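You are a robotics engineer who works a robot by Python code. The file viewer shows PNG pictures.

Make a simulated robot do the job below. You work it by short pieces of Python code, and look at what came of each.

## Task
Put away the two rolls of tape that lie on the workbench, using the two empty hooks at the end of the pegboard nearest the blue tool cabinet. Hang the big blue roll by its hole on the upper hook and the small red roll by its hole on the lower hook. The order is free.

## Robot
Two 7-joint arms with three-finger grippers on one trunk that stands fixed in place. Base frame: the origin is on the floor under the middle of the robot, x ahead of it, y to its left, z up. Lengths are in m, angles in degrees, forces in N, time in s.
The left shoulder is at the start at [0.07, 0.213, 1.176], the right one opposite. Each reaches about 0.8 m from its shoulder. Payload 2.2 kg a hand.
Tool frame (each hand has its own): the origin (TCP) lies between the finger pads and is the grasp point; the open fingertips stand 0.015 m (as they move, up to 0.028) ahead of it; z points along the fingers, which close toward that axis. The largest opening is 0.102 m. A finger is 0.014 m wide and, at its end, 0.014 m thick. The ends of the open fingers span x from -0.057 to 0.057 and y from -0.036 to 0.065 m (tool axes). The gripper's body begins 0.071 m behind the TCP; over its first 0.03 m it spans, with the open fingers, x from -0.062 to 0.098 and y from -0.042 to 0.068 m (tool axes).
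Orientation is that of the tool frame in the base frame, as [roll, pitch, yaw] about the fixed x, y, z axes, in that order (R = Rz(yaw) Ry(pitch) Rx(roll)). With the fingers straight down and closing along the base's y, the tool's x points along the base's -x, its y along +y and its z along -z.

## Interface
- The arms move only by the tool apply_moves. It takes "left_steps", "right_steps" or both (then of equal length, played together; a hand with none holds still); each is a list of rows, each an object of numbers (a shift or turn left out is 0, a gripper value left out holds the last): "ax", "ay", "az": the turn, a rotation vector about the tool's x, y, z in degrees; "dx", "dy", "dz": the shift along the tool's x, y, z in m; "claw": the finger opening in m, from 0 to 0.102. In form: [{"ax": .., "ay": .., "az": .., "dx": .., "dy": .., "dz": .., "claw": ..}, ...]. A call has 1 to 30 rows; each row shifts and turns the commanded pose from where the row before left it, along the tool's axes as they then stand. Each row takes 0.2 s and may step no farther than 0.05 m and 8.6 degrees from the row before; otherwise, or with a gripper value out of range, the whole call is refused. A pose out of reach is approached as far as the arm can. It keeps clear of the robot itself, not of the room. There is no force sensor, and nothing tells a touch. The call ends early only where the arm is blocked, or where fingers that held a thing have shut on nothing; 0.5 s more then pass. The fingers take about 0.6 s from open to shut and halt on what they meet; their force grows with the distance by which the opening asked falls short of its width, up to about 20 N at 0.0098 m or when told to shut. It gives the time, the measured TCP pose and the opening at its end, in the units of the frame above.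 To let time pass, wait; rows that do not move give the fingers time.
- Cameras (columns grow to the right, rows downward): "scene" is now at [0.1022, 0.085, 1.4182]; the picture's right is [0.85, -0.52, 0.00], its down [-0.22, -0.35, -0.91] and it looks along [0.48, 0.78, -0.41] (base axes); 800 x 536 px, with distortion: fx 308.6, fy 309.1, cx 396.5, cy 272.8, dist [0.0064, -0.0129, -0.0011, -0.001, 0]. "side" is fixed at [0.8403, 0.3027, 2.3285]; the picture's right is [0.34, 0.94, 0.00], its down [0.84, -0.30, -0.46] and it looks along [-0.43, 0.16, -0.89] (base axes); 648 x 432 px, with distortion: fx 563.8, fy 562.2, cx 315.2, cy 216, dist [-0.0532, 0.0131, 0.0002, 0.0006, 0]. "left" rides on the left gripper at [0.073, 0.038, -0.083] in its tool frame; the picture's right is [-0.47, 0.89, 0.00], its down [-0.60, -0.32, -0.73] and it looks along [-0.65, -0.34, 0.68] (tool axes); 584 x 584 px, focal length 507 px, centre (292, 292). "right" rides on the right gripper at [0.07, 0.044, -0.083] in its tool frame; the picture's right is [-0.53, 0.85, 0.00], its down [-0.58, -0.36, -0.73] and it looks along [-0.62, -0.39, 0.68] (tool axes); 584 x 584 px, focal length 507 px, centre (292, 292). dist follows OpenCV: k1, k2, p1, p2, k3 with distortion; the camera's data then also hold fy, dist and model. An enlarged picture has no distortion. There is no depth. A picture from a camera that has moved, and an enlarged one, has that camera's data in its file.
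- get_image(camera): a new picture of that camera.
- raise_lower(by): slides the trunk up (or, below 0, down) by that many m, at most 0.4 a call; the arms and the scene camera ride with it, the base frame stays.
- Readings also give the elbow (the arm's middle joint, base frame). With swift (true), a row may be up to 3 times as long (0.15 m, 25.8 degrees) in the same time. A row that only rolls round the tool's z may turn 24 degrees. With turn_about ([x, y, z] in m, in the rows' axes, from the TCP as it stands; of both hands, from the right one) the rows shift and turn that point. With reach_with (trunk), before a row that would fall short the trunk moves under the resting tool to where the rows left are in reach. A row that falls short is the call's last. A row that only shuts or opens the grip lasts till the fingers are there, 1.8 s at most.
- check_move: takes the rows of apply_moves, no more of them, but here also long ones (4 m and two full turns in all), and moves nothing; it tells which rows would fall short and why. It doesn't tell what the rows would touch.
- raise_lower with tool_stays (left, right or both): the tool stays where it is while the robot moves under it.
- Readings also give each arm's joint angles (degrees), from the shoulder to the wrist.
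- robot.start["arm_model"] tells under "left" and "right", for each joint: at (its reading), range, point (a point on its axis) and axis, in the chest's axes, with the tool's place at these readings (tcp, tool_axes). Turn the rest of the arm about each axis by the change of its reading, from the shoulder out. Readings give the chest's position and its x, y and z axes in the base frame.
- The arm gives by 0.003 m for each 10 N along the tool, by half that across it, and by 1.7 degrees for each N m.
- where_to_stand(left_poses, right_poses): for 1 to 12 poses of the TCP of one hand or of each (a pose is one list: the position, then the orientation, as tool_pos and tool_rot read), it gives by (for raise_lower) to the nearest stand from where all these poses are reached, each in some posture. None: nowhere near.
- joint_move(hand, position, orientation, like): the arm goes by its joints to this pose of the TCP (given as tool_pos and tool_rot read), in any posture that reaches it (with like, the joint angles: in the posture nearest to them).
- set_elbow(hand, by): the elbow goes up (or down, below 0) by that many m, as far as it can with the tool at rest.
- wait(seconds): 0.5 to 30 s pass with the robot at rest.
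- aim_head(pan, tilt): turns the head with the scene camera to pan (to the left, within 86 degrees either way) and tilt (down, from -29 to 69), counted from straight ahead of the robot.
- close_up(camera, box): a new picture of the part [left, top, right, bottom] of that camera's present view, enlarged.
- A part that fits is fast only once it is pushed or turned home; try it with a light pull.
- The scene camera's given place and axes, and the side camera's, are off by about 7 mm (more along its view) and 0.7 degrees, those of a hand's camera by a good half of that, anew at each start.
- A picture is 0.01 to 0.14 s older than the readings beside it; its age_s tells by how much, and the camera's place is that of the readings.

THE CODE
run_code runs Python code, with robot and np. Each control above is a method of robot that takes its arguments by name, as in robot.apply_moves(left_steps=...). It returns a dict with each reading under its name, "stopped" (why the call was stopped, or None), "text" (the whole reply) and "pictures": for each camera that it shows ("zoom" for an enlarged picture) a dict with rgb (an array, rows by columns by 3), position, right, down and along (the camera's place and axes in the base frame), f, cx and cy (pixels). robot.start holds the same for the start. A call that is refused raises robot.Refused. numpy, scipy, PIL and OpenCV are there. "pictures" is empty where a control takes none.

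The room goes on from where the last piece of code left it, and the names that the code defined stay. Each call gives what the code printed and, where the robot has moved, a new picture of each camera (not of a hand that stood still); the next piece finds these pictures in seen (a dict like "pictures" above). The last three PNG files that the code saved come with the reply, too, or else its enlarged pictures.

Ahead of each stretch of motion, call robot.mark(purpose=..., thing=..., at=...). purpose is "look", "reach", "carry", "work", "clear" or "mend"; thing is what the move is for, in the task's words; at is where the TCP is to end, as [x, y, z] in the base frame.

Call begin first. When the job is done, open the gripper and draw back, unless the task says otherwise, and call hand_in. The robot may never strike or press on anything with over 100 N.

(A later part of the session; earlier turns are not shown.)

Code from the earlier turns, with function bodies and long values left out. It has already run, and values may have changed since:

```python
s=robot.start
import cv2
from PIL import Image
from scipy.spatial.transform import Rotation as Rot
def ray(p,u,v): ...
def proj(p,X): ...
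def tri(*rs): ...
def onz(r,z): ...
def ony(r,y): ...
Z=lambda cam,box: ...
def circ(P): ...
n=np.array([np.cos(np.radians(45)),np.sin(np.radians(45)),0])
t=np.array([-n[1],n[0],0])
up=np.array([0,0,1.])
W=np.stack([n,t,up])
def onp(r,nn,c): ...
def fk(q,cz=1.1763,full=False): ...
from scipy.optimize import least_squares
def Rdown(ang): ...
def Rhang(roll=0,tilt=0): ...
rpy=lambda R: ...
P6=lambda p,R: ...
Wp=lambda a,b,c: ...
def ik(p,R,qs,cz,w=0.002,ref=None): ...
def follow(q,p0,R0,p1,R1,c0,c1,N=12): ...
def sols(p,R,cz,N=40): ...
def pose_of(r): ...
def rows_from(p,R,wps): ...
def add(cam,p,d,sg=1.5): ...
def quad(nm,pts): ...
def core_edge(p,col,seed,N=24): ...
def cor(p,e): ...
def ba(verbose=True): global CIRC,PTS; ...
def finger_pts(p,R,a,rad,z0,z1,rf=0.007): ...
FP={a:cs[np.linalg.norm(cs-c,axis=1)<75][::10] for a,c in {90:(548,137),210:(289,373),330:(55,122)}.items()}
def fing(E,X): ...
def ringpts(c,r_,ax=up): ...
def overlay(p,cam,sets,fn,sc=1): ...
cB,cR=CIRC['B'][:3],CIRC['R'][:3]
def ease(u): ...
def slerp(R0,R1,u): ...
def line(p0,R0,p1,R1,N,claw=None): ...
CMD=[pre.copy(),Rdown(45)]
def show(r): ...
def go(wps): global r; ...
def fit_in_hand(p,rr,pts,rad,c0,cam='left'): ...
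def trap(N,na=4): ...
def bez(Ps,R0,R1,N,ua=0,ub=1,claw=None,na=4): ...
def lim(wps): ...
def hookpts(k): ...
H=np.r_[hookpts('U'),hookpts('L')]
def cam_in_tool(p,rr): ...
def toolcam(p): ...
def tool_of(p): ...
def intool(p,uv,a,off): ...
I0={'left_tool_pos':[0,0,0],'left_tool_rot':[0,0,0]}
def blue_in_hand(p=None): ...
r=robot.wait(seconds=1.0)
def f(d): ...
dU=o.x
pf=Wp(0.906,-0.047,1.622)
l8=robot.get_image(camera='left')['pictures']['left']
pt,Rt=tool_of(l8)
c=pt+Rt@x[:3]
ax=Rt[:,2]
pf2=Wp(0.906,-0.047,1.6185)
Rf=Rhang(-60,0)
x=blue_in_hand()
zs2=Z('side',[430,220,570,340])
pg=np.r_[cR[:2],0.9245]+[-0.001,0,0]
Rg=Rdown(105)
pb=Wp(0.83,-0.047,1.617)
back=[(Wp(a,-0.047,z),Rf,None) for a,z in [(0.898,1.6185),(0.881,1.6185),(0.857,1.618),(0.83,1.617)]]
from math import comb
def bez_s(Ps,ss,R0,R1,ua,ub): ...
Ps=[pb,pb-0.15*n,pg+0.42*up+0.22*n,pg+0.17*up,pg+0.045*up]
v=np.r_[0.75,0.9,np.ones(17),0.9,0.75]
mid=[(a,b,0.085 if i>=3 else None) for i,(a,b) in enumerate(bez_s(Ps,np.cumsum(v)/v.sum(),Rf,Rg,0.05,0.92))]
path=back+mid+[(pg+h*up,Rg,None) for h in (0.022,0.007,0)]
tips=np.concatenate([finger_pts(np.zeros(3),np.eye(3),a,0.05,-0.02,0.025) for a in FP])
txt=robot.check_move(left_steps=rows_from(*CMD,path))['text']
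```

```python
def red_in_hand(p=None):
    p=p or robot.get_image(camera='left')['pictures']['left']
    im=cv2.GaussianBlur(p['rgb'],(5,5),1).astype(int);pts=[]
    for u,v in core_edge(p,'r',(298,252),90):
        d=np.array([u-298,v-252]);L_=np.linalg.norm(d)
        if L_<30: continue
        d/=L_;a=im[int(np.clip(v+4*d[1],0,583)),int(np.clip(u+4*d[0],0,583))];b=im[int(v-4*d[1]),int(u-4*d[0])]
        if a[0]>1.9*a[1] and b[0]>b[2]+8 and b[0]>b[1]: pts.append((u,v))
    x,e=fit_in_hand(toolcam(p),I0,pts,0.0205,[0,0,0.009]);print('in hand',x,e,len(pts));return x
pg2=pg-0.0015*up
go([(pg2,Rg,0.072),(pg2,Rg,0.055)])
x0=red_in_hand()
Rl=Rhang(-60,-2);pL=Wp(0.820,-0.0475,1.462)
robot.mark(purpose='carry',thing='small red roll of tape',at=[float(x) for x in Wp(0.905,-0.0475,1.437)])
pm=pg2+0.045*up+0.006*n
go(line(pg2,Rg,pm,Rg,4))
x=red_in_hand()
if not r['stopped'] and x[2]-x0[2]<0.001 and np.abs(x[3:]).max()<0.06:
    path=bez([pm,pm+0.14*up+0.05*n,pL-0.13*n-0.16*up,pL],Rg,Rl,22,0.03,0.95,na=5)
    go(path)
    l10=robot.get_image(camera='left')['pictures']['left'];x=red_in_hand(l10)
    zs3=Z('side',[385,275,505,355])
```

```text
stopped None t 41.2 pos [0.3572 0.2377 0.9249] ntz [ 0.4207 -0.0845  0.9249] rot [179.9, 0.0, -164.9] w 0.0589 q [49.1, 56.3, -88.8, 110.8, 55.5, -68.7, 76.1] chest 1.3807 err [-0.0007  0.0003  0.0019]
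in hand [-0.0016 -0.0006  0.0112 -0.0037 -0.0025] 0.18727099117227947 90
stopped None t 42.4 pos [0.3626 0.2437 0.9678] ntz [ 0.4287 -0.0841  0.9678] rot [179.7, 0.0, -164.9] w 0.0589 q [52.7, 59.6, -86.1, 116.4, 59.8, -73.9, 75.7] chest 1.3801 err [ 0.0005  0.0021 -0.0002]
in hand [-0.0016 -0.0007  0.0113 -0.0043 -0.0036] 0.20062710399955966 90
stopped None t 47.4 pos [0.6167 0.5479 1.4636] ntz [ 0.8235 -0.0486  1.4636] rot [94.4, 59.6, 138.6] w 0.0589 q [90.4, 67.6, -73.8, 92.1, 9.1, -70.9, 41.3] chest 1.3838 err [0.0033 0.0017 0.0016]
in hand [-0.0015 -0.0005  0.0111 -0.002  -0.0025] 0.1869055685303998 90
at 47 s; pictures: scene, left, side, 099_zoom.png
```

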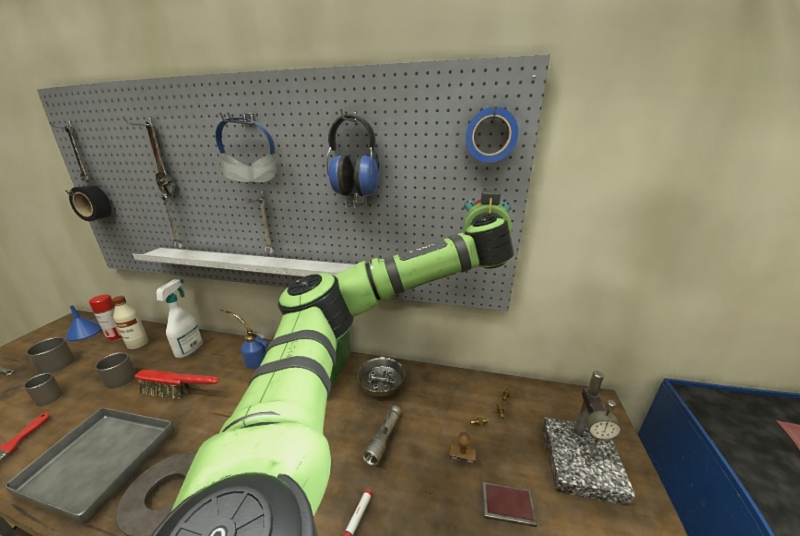

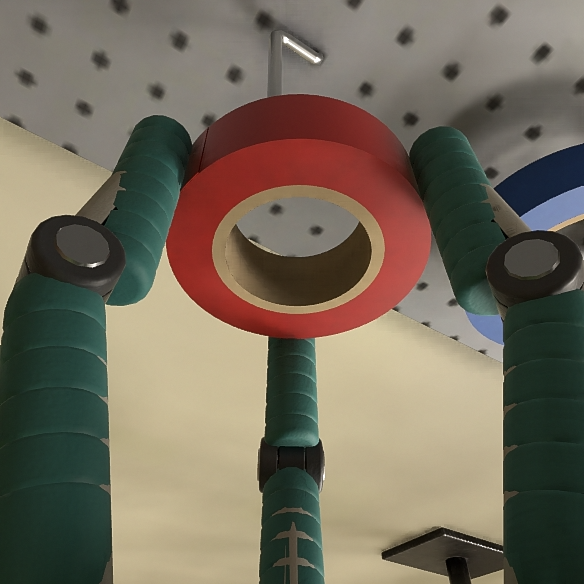

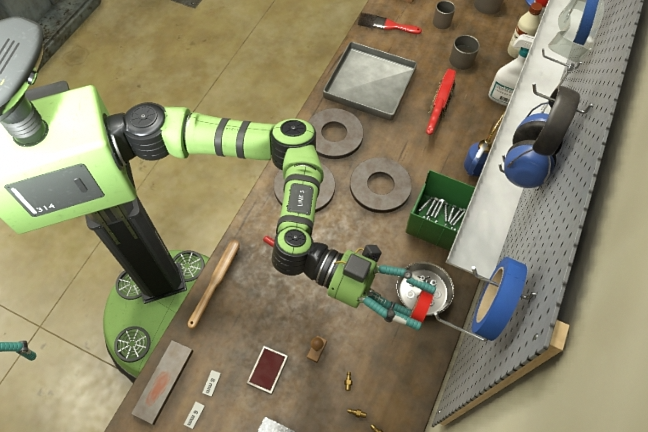

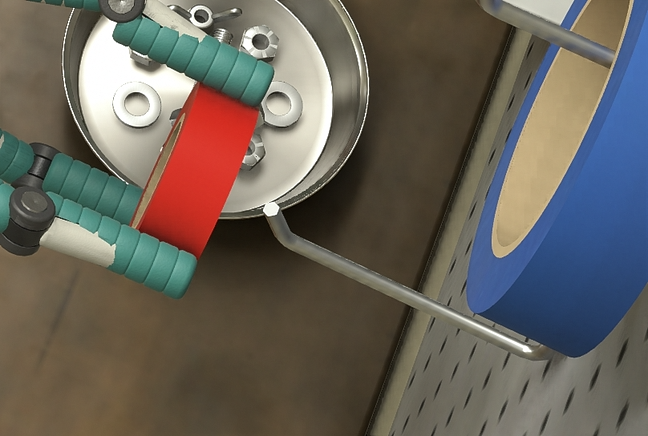

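```python
pt,Rt=tool_of(l10);c=pt+Rt@x[:3];ax=Rt[:,2];print('tcp',W@pt,'roll',W@c,'cmd',W@CMD[0])
q=cor(l10,'left');g=cv2.GaussianBlur(cv2.cvtColor(l10['rgb'],cv2.COLOR_RGB2GRAY).astype(float),(0,0),1)
hs=[]
for u,v in [(38,26),(28,76),(100,59),(84,108),(84,136)][:4]+[(179,40),(156,90),(235,74),(265,20),(366,89),(405,35),(451,72),(499,16),(542,52),(494,103),(533,132),(276,209),(316,230),(57,138)]:
    w=g[max(v-12,0):v+13,u-12:u+13];m=np.clip((np.median(w)+w.min())/2-w,0,None);yy,xx=np.mgrid[max(v-12,0):v+13,u-12:u+13]
    hs.append(((m*xx).sum()/m.sum(),(m*yy).sum()/m.sum()))
root=PTS['Lroot']+dU;nb=root@n+0.001
G=np.array([W@(onp(ray(q,*h),n,nb)-root) for h in hs])[:,1:]/0.0254;print(G.round(2).T)
Gi=np.round(G);GP=np.array([0.001*n+0.0254*(a*t+b*up) for a,b in Gi])
def place(y,P): return root+y[:3]+Rot.from_rotvec(y[3:]).apply(P)
o=least_squares(lambda y:np.r_[(proj(q,place(y,GP))-hs).ravel(),y[3:]/0.01],np.zeros(6),x_scale=0.01,loss='soft_l1')
print(W@o.x[:3],np.degrees(W@o.x[3:]),np.sqrt((o.fun**2).mean()))
HL=place(o.x,hookpts('L')-PTS['Lroot'])
for k in ('tip','bend','rb','root'): X=place(o.x,PTS['L'+k]-PTS['Lroot']);print(k,W@X,'rel roll',W@(X-c))
dL=place(o.x,PTS['Ltip']-PTS['Lroot'])-PTS['Ltip']
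overlay(l10,'left',[HL,place(o.x,GP),ringpts(c,0.0175,ax),ringpts(c+0.019*ax,0.0175,ax)],'o.png',1.5)
overlay(zs3,'side',[ringpts(c-dL,0.031,ax),ringpts(c-dL,0.0175,ax),ringpts(c-dL+0.019*ax,0.031,ax),H],'o2.png',1.3)
```

```text
tcp [ 0.8239 -0.05    1.463 ] roll [ 0.835  -0.0512  1.4636] cmd [ 0.82   -0.0475  1.462 ]
[[-1.97 -2.96 -1.97 -2.97 -0.98 -1.97 -0.98  0.02  0.02  1.01  1.01  2.02
   2.02  1.    1.01 -2.97 -2.98 -3.93]
 [-4.07 -4.07 -3.07 -3.07 -2.07 -2.07 -1.08 -1.07  0.93  0.93  1.94  1.94
   2.93  2.93  3.93  0.93  1.93 -3.12]]
[ 0.0001  0.0005 -0.0017] [ 0.1327 -0.0105  0.1204] 0.5919807327177196
tip [ 0.869  -0.05    1.4706] rel roll [0.0341 0.0013 0.007 ]
bend [ 0.8762 -0.0502  1.4531] rel roll [ 0.0412  0.0011 -0.0105]
rb [ 0.9572 -0.0496  1.4486] rel roll [ 0.1222  0.0016 -0.015 ]
root [ 0.9607 -0.0497  1.4681] rel roll [0.1258 0.0015 0.0044]
at 47 s; pictures: o.png, o2.png
```

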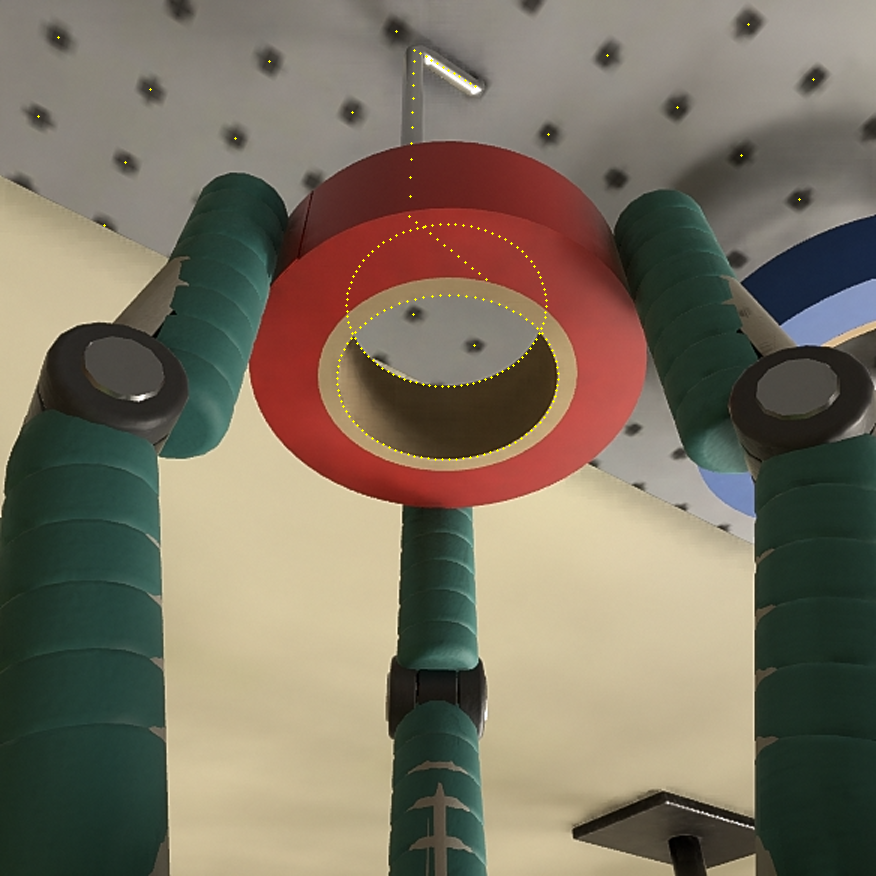

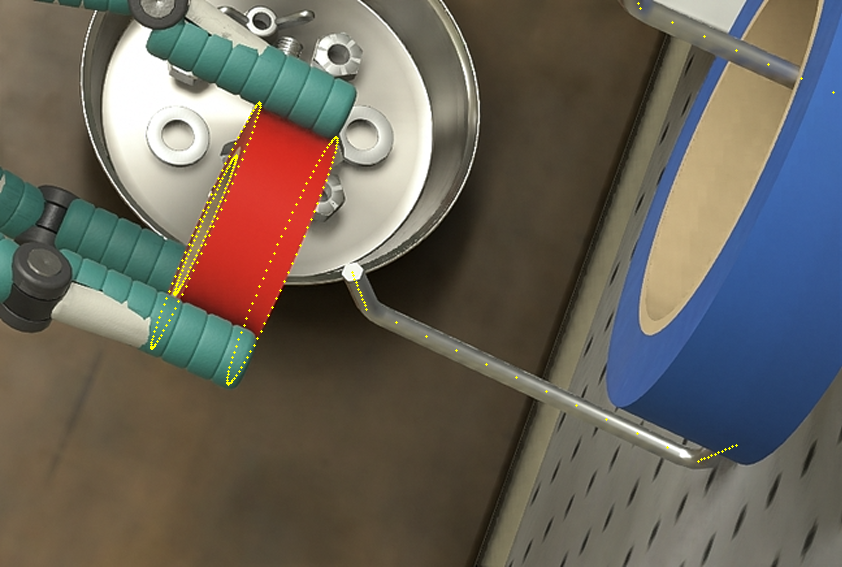

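```python
path=[(Wp(a,-0.0463,z),Rl) for a,z in [(0.825,1.461),(0.835,1.4602),(0.847,1.460),(0.860,1.4595),(0.873,1.457),(0.885,1.452),(0.895,1.446),(0.901,1.4405),(0.904,1.4365),(0.9045,1.4345)]]
go(path)
l11=robot.get_image(camera='left')['pictures']['left'];x=red_in_hand(l11)
zs4=Z('side',[400,275,520,355])
pt,Rt=tool_of(l11);c=pt+Rt@x[:3];ax=Rt[:,2];print(W@c)
overlay(l11,'left',[HL,[c+0.0175*up+k*ax for k in np.linspace(0,0.019,10)]],'o.png',1.5)
Image.fromarray(zs4['rgb']).save('o2.png')
```

```text
stopped None t 49.8 pos [0.6742 0.6064 1.4359] ntz [ 0.9055 -0.0479  1.4359] rot [94.4, 59.5, 138.7] w 0.0589 q [90.2, 59.1, -76.9, 65.9, 7.0, -52.7, 42.5] chest 1.3819 err [ 0.0019 -0.0004  0.0014]
in hand [-0.0015 -0.0005  0.0111 -0.0029 -0.0026] 0.20407848685464564 87
[ 0.9176 -0.0502  1.4368]
at 50 s; pictures: scene, left, side, o.png, o2.png
```

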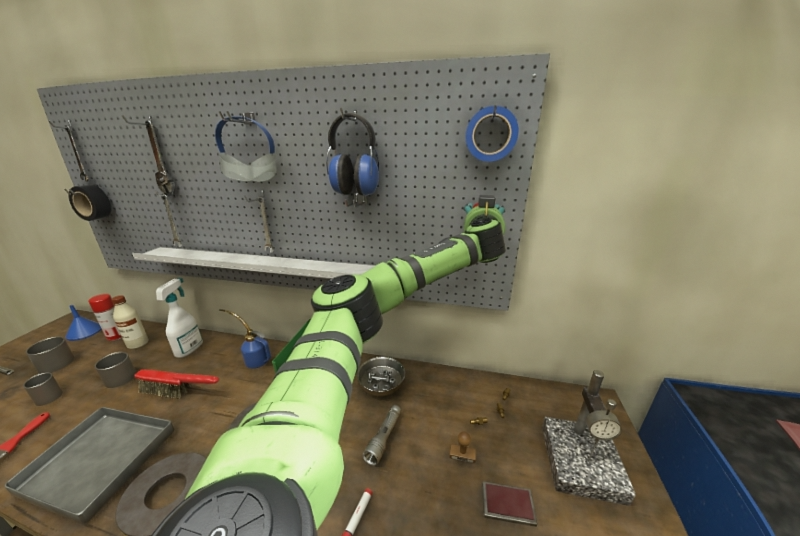

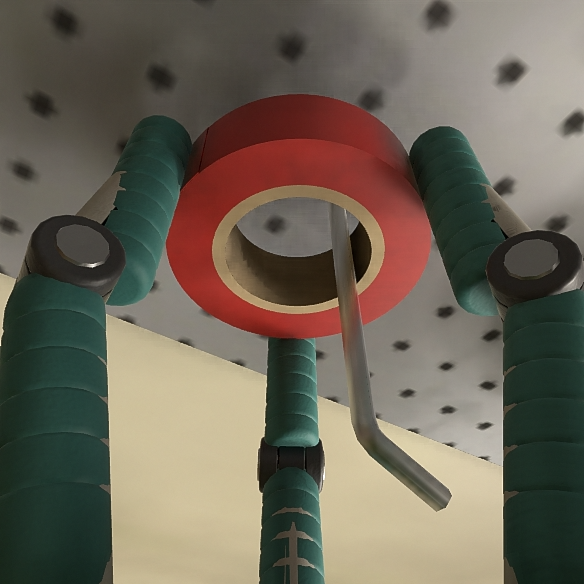

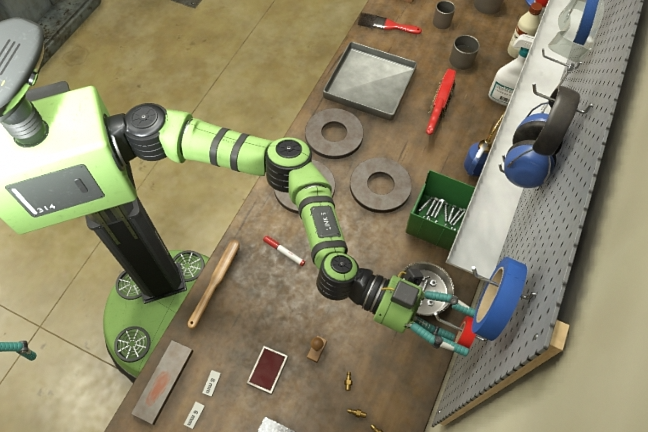

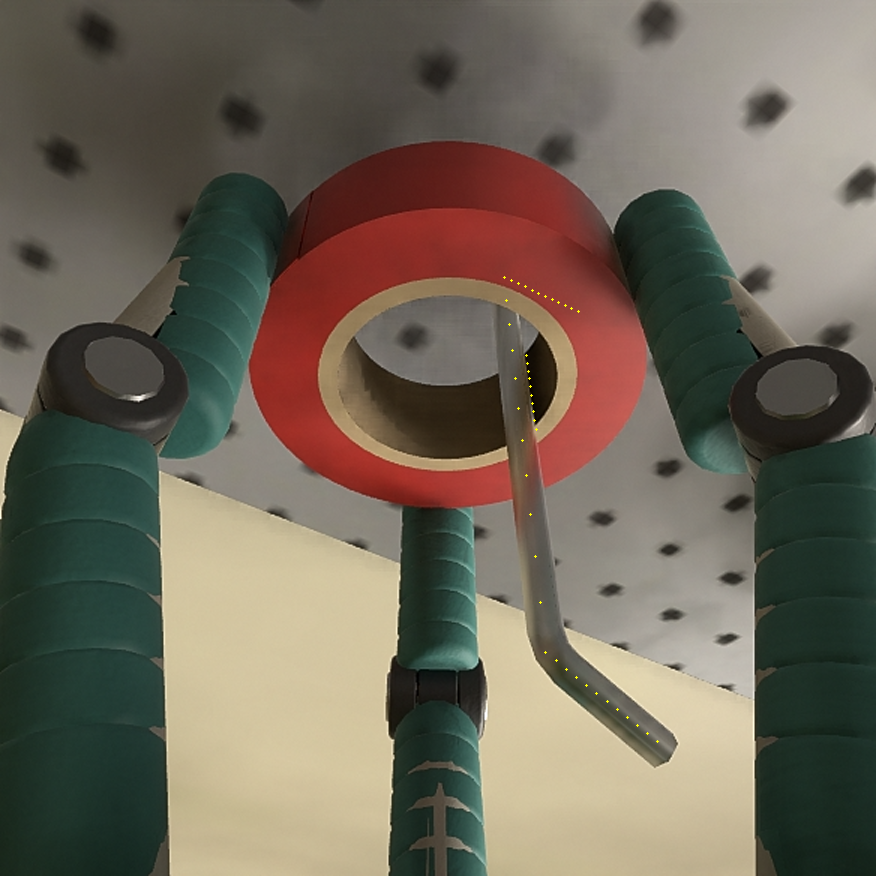

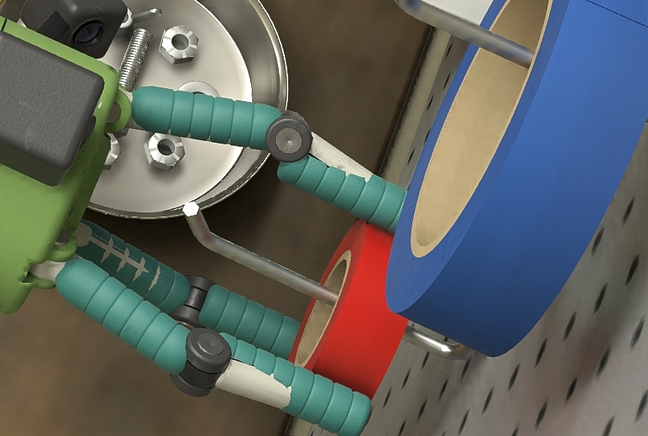

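```python
pe=Wp(0.73,-0.0463,1.37)
robot.mark(purpose='clear',thing='small red roll of tape',at=[float(x) for x in pe])
p=CMD[0].copy()
go([(p,Rl,0.068),(p,Rl,0.095)]+[(Wp(a,-0.0463,z),Rl,None) for a,z in [(0.896,1.4347),(0.877,1.435),(0.85,1.435),(0.818,1.432),(0.787,1.42),(0.761,1.401),(0.742,1.383),(0.73,1.37)]])
r=robot.wait(seconds=1.5)
zf=Z('scene',[420,90,570,250]);zg=Z('side',[420,240,570,360])
a=robot.get_image(camera='side')['pictures']['side']['rgb']
Image.fromarray(zf['rgb']).save('f1.png');Image.fromarray(zg['rgb']).save('f2.png')
Image.fromarray(np.concatenate([s['pictures']['side']['rgb'],a],1)).save('f3.png')
```

```text
stopped None t 52.8 pos [0.5505 0.4839 1.3721] ntz [ 0.7314 -0.0471  1.3721] rot [94.2, 60.1, 138.3] w 0.0927 q [83.8, 75.7, -82.9, 117.5, 1.3, -86.6, 58.4] chest 1.3787 err [0.0016 0.0005 0.0021]
at 54 s; pictures: scene, left, side, f1.png, f2.png, f3.png
```

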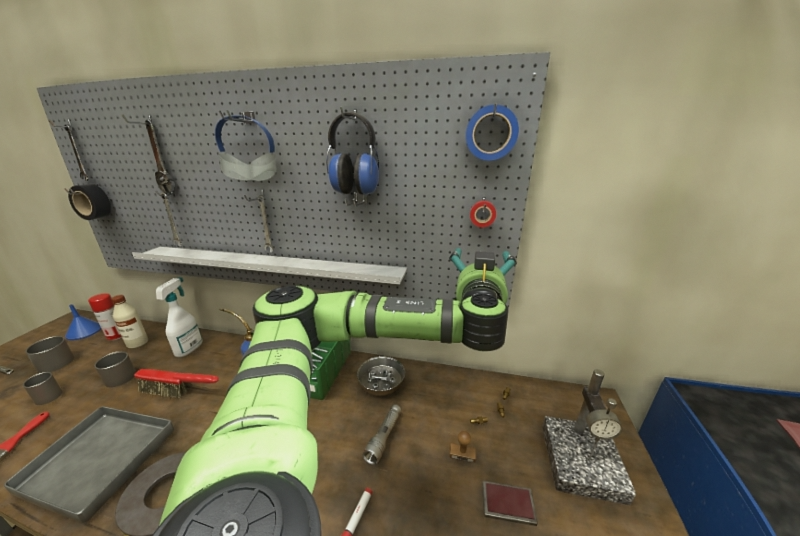

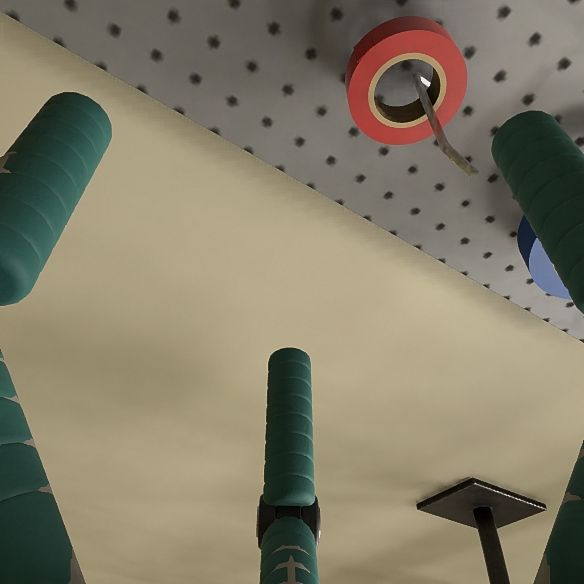

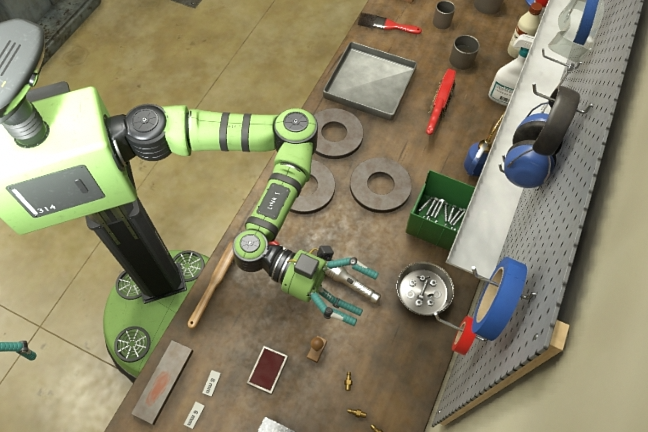

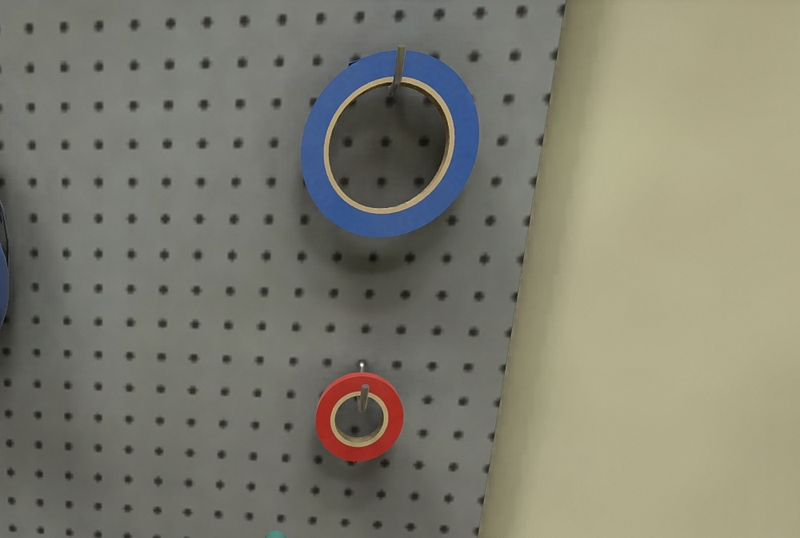

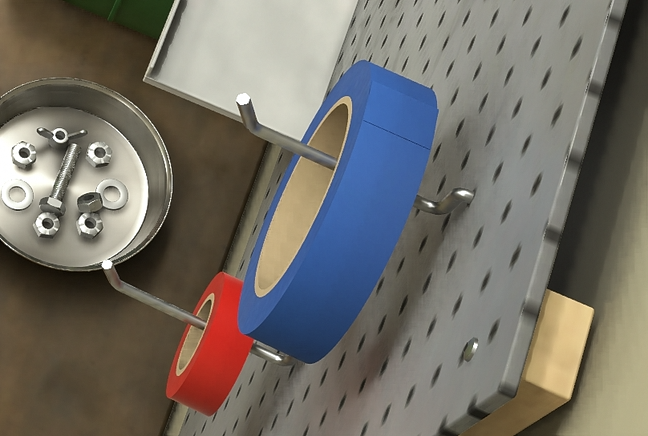

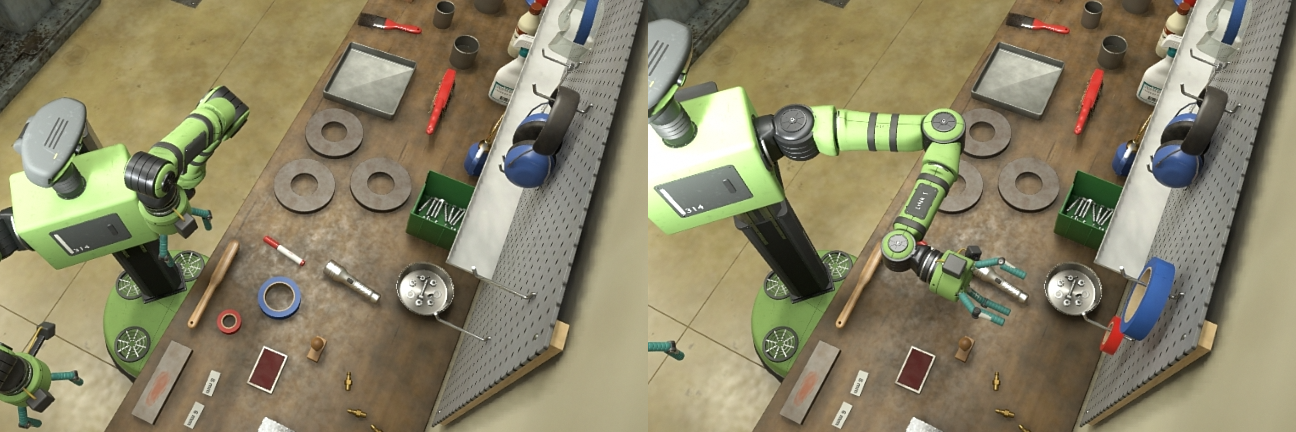

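Request:
hand_in()

```text
Handed in.
```

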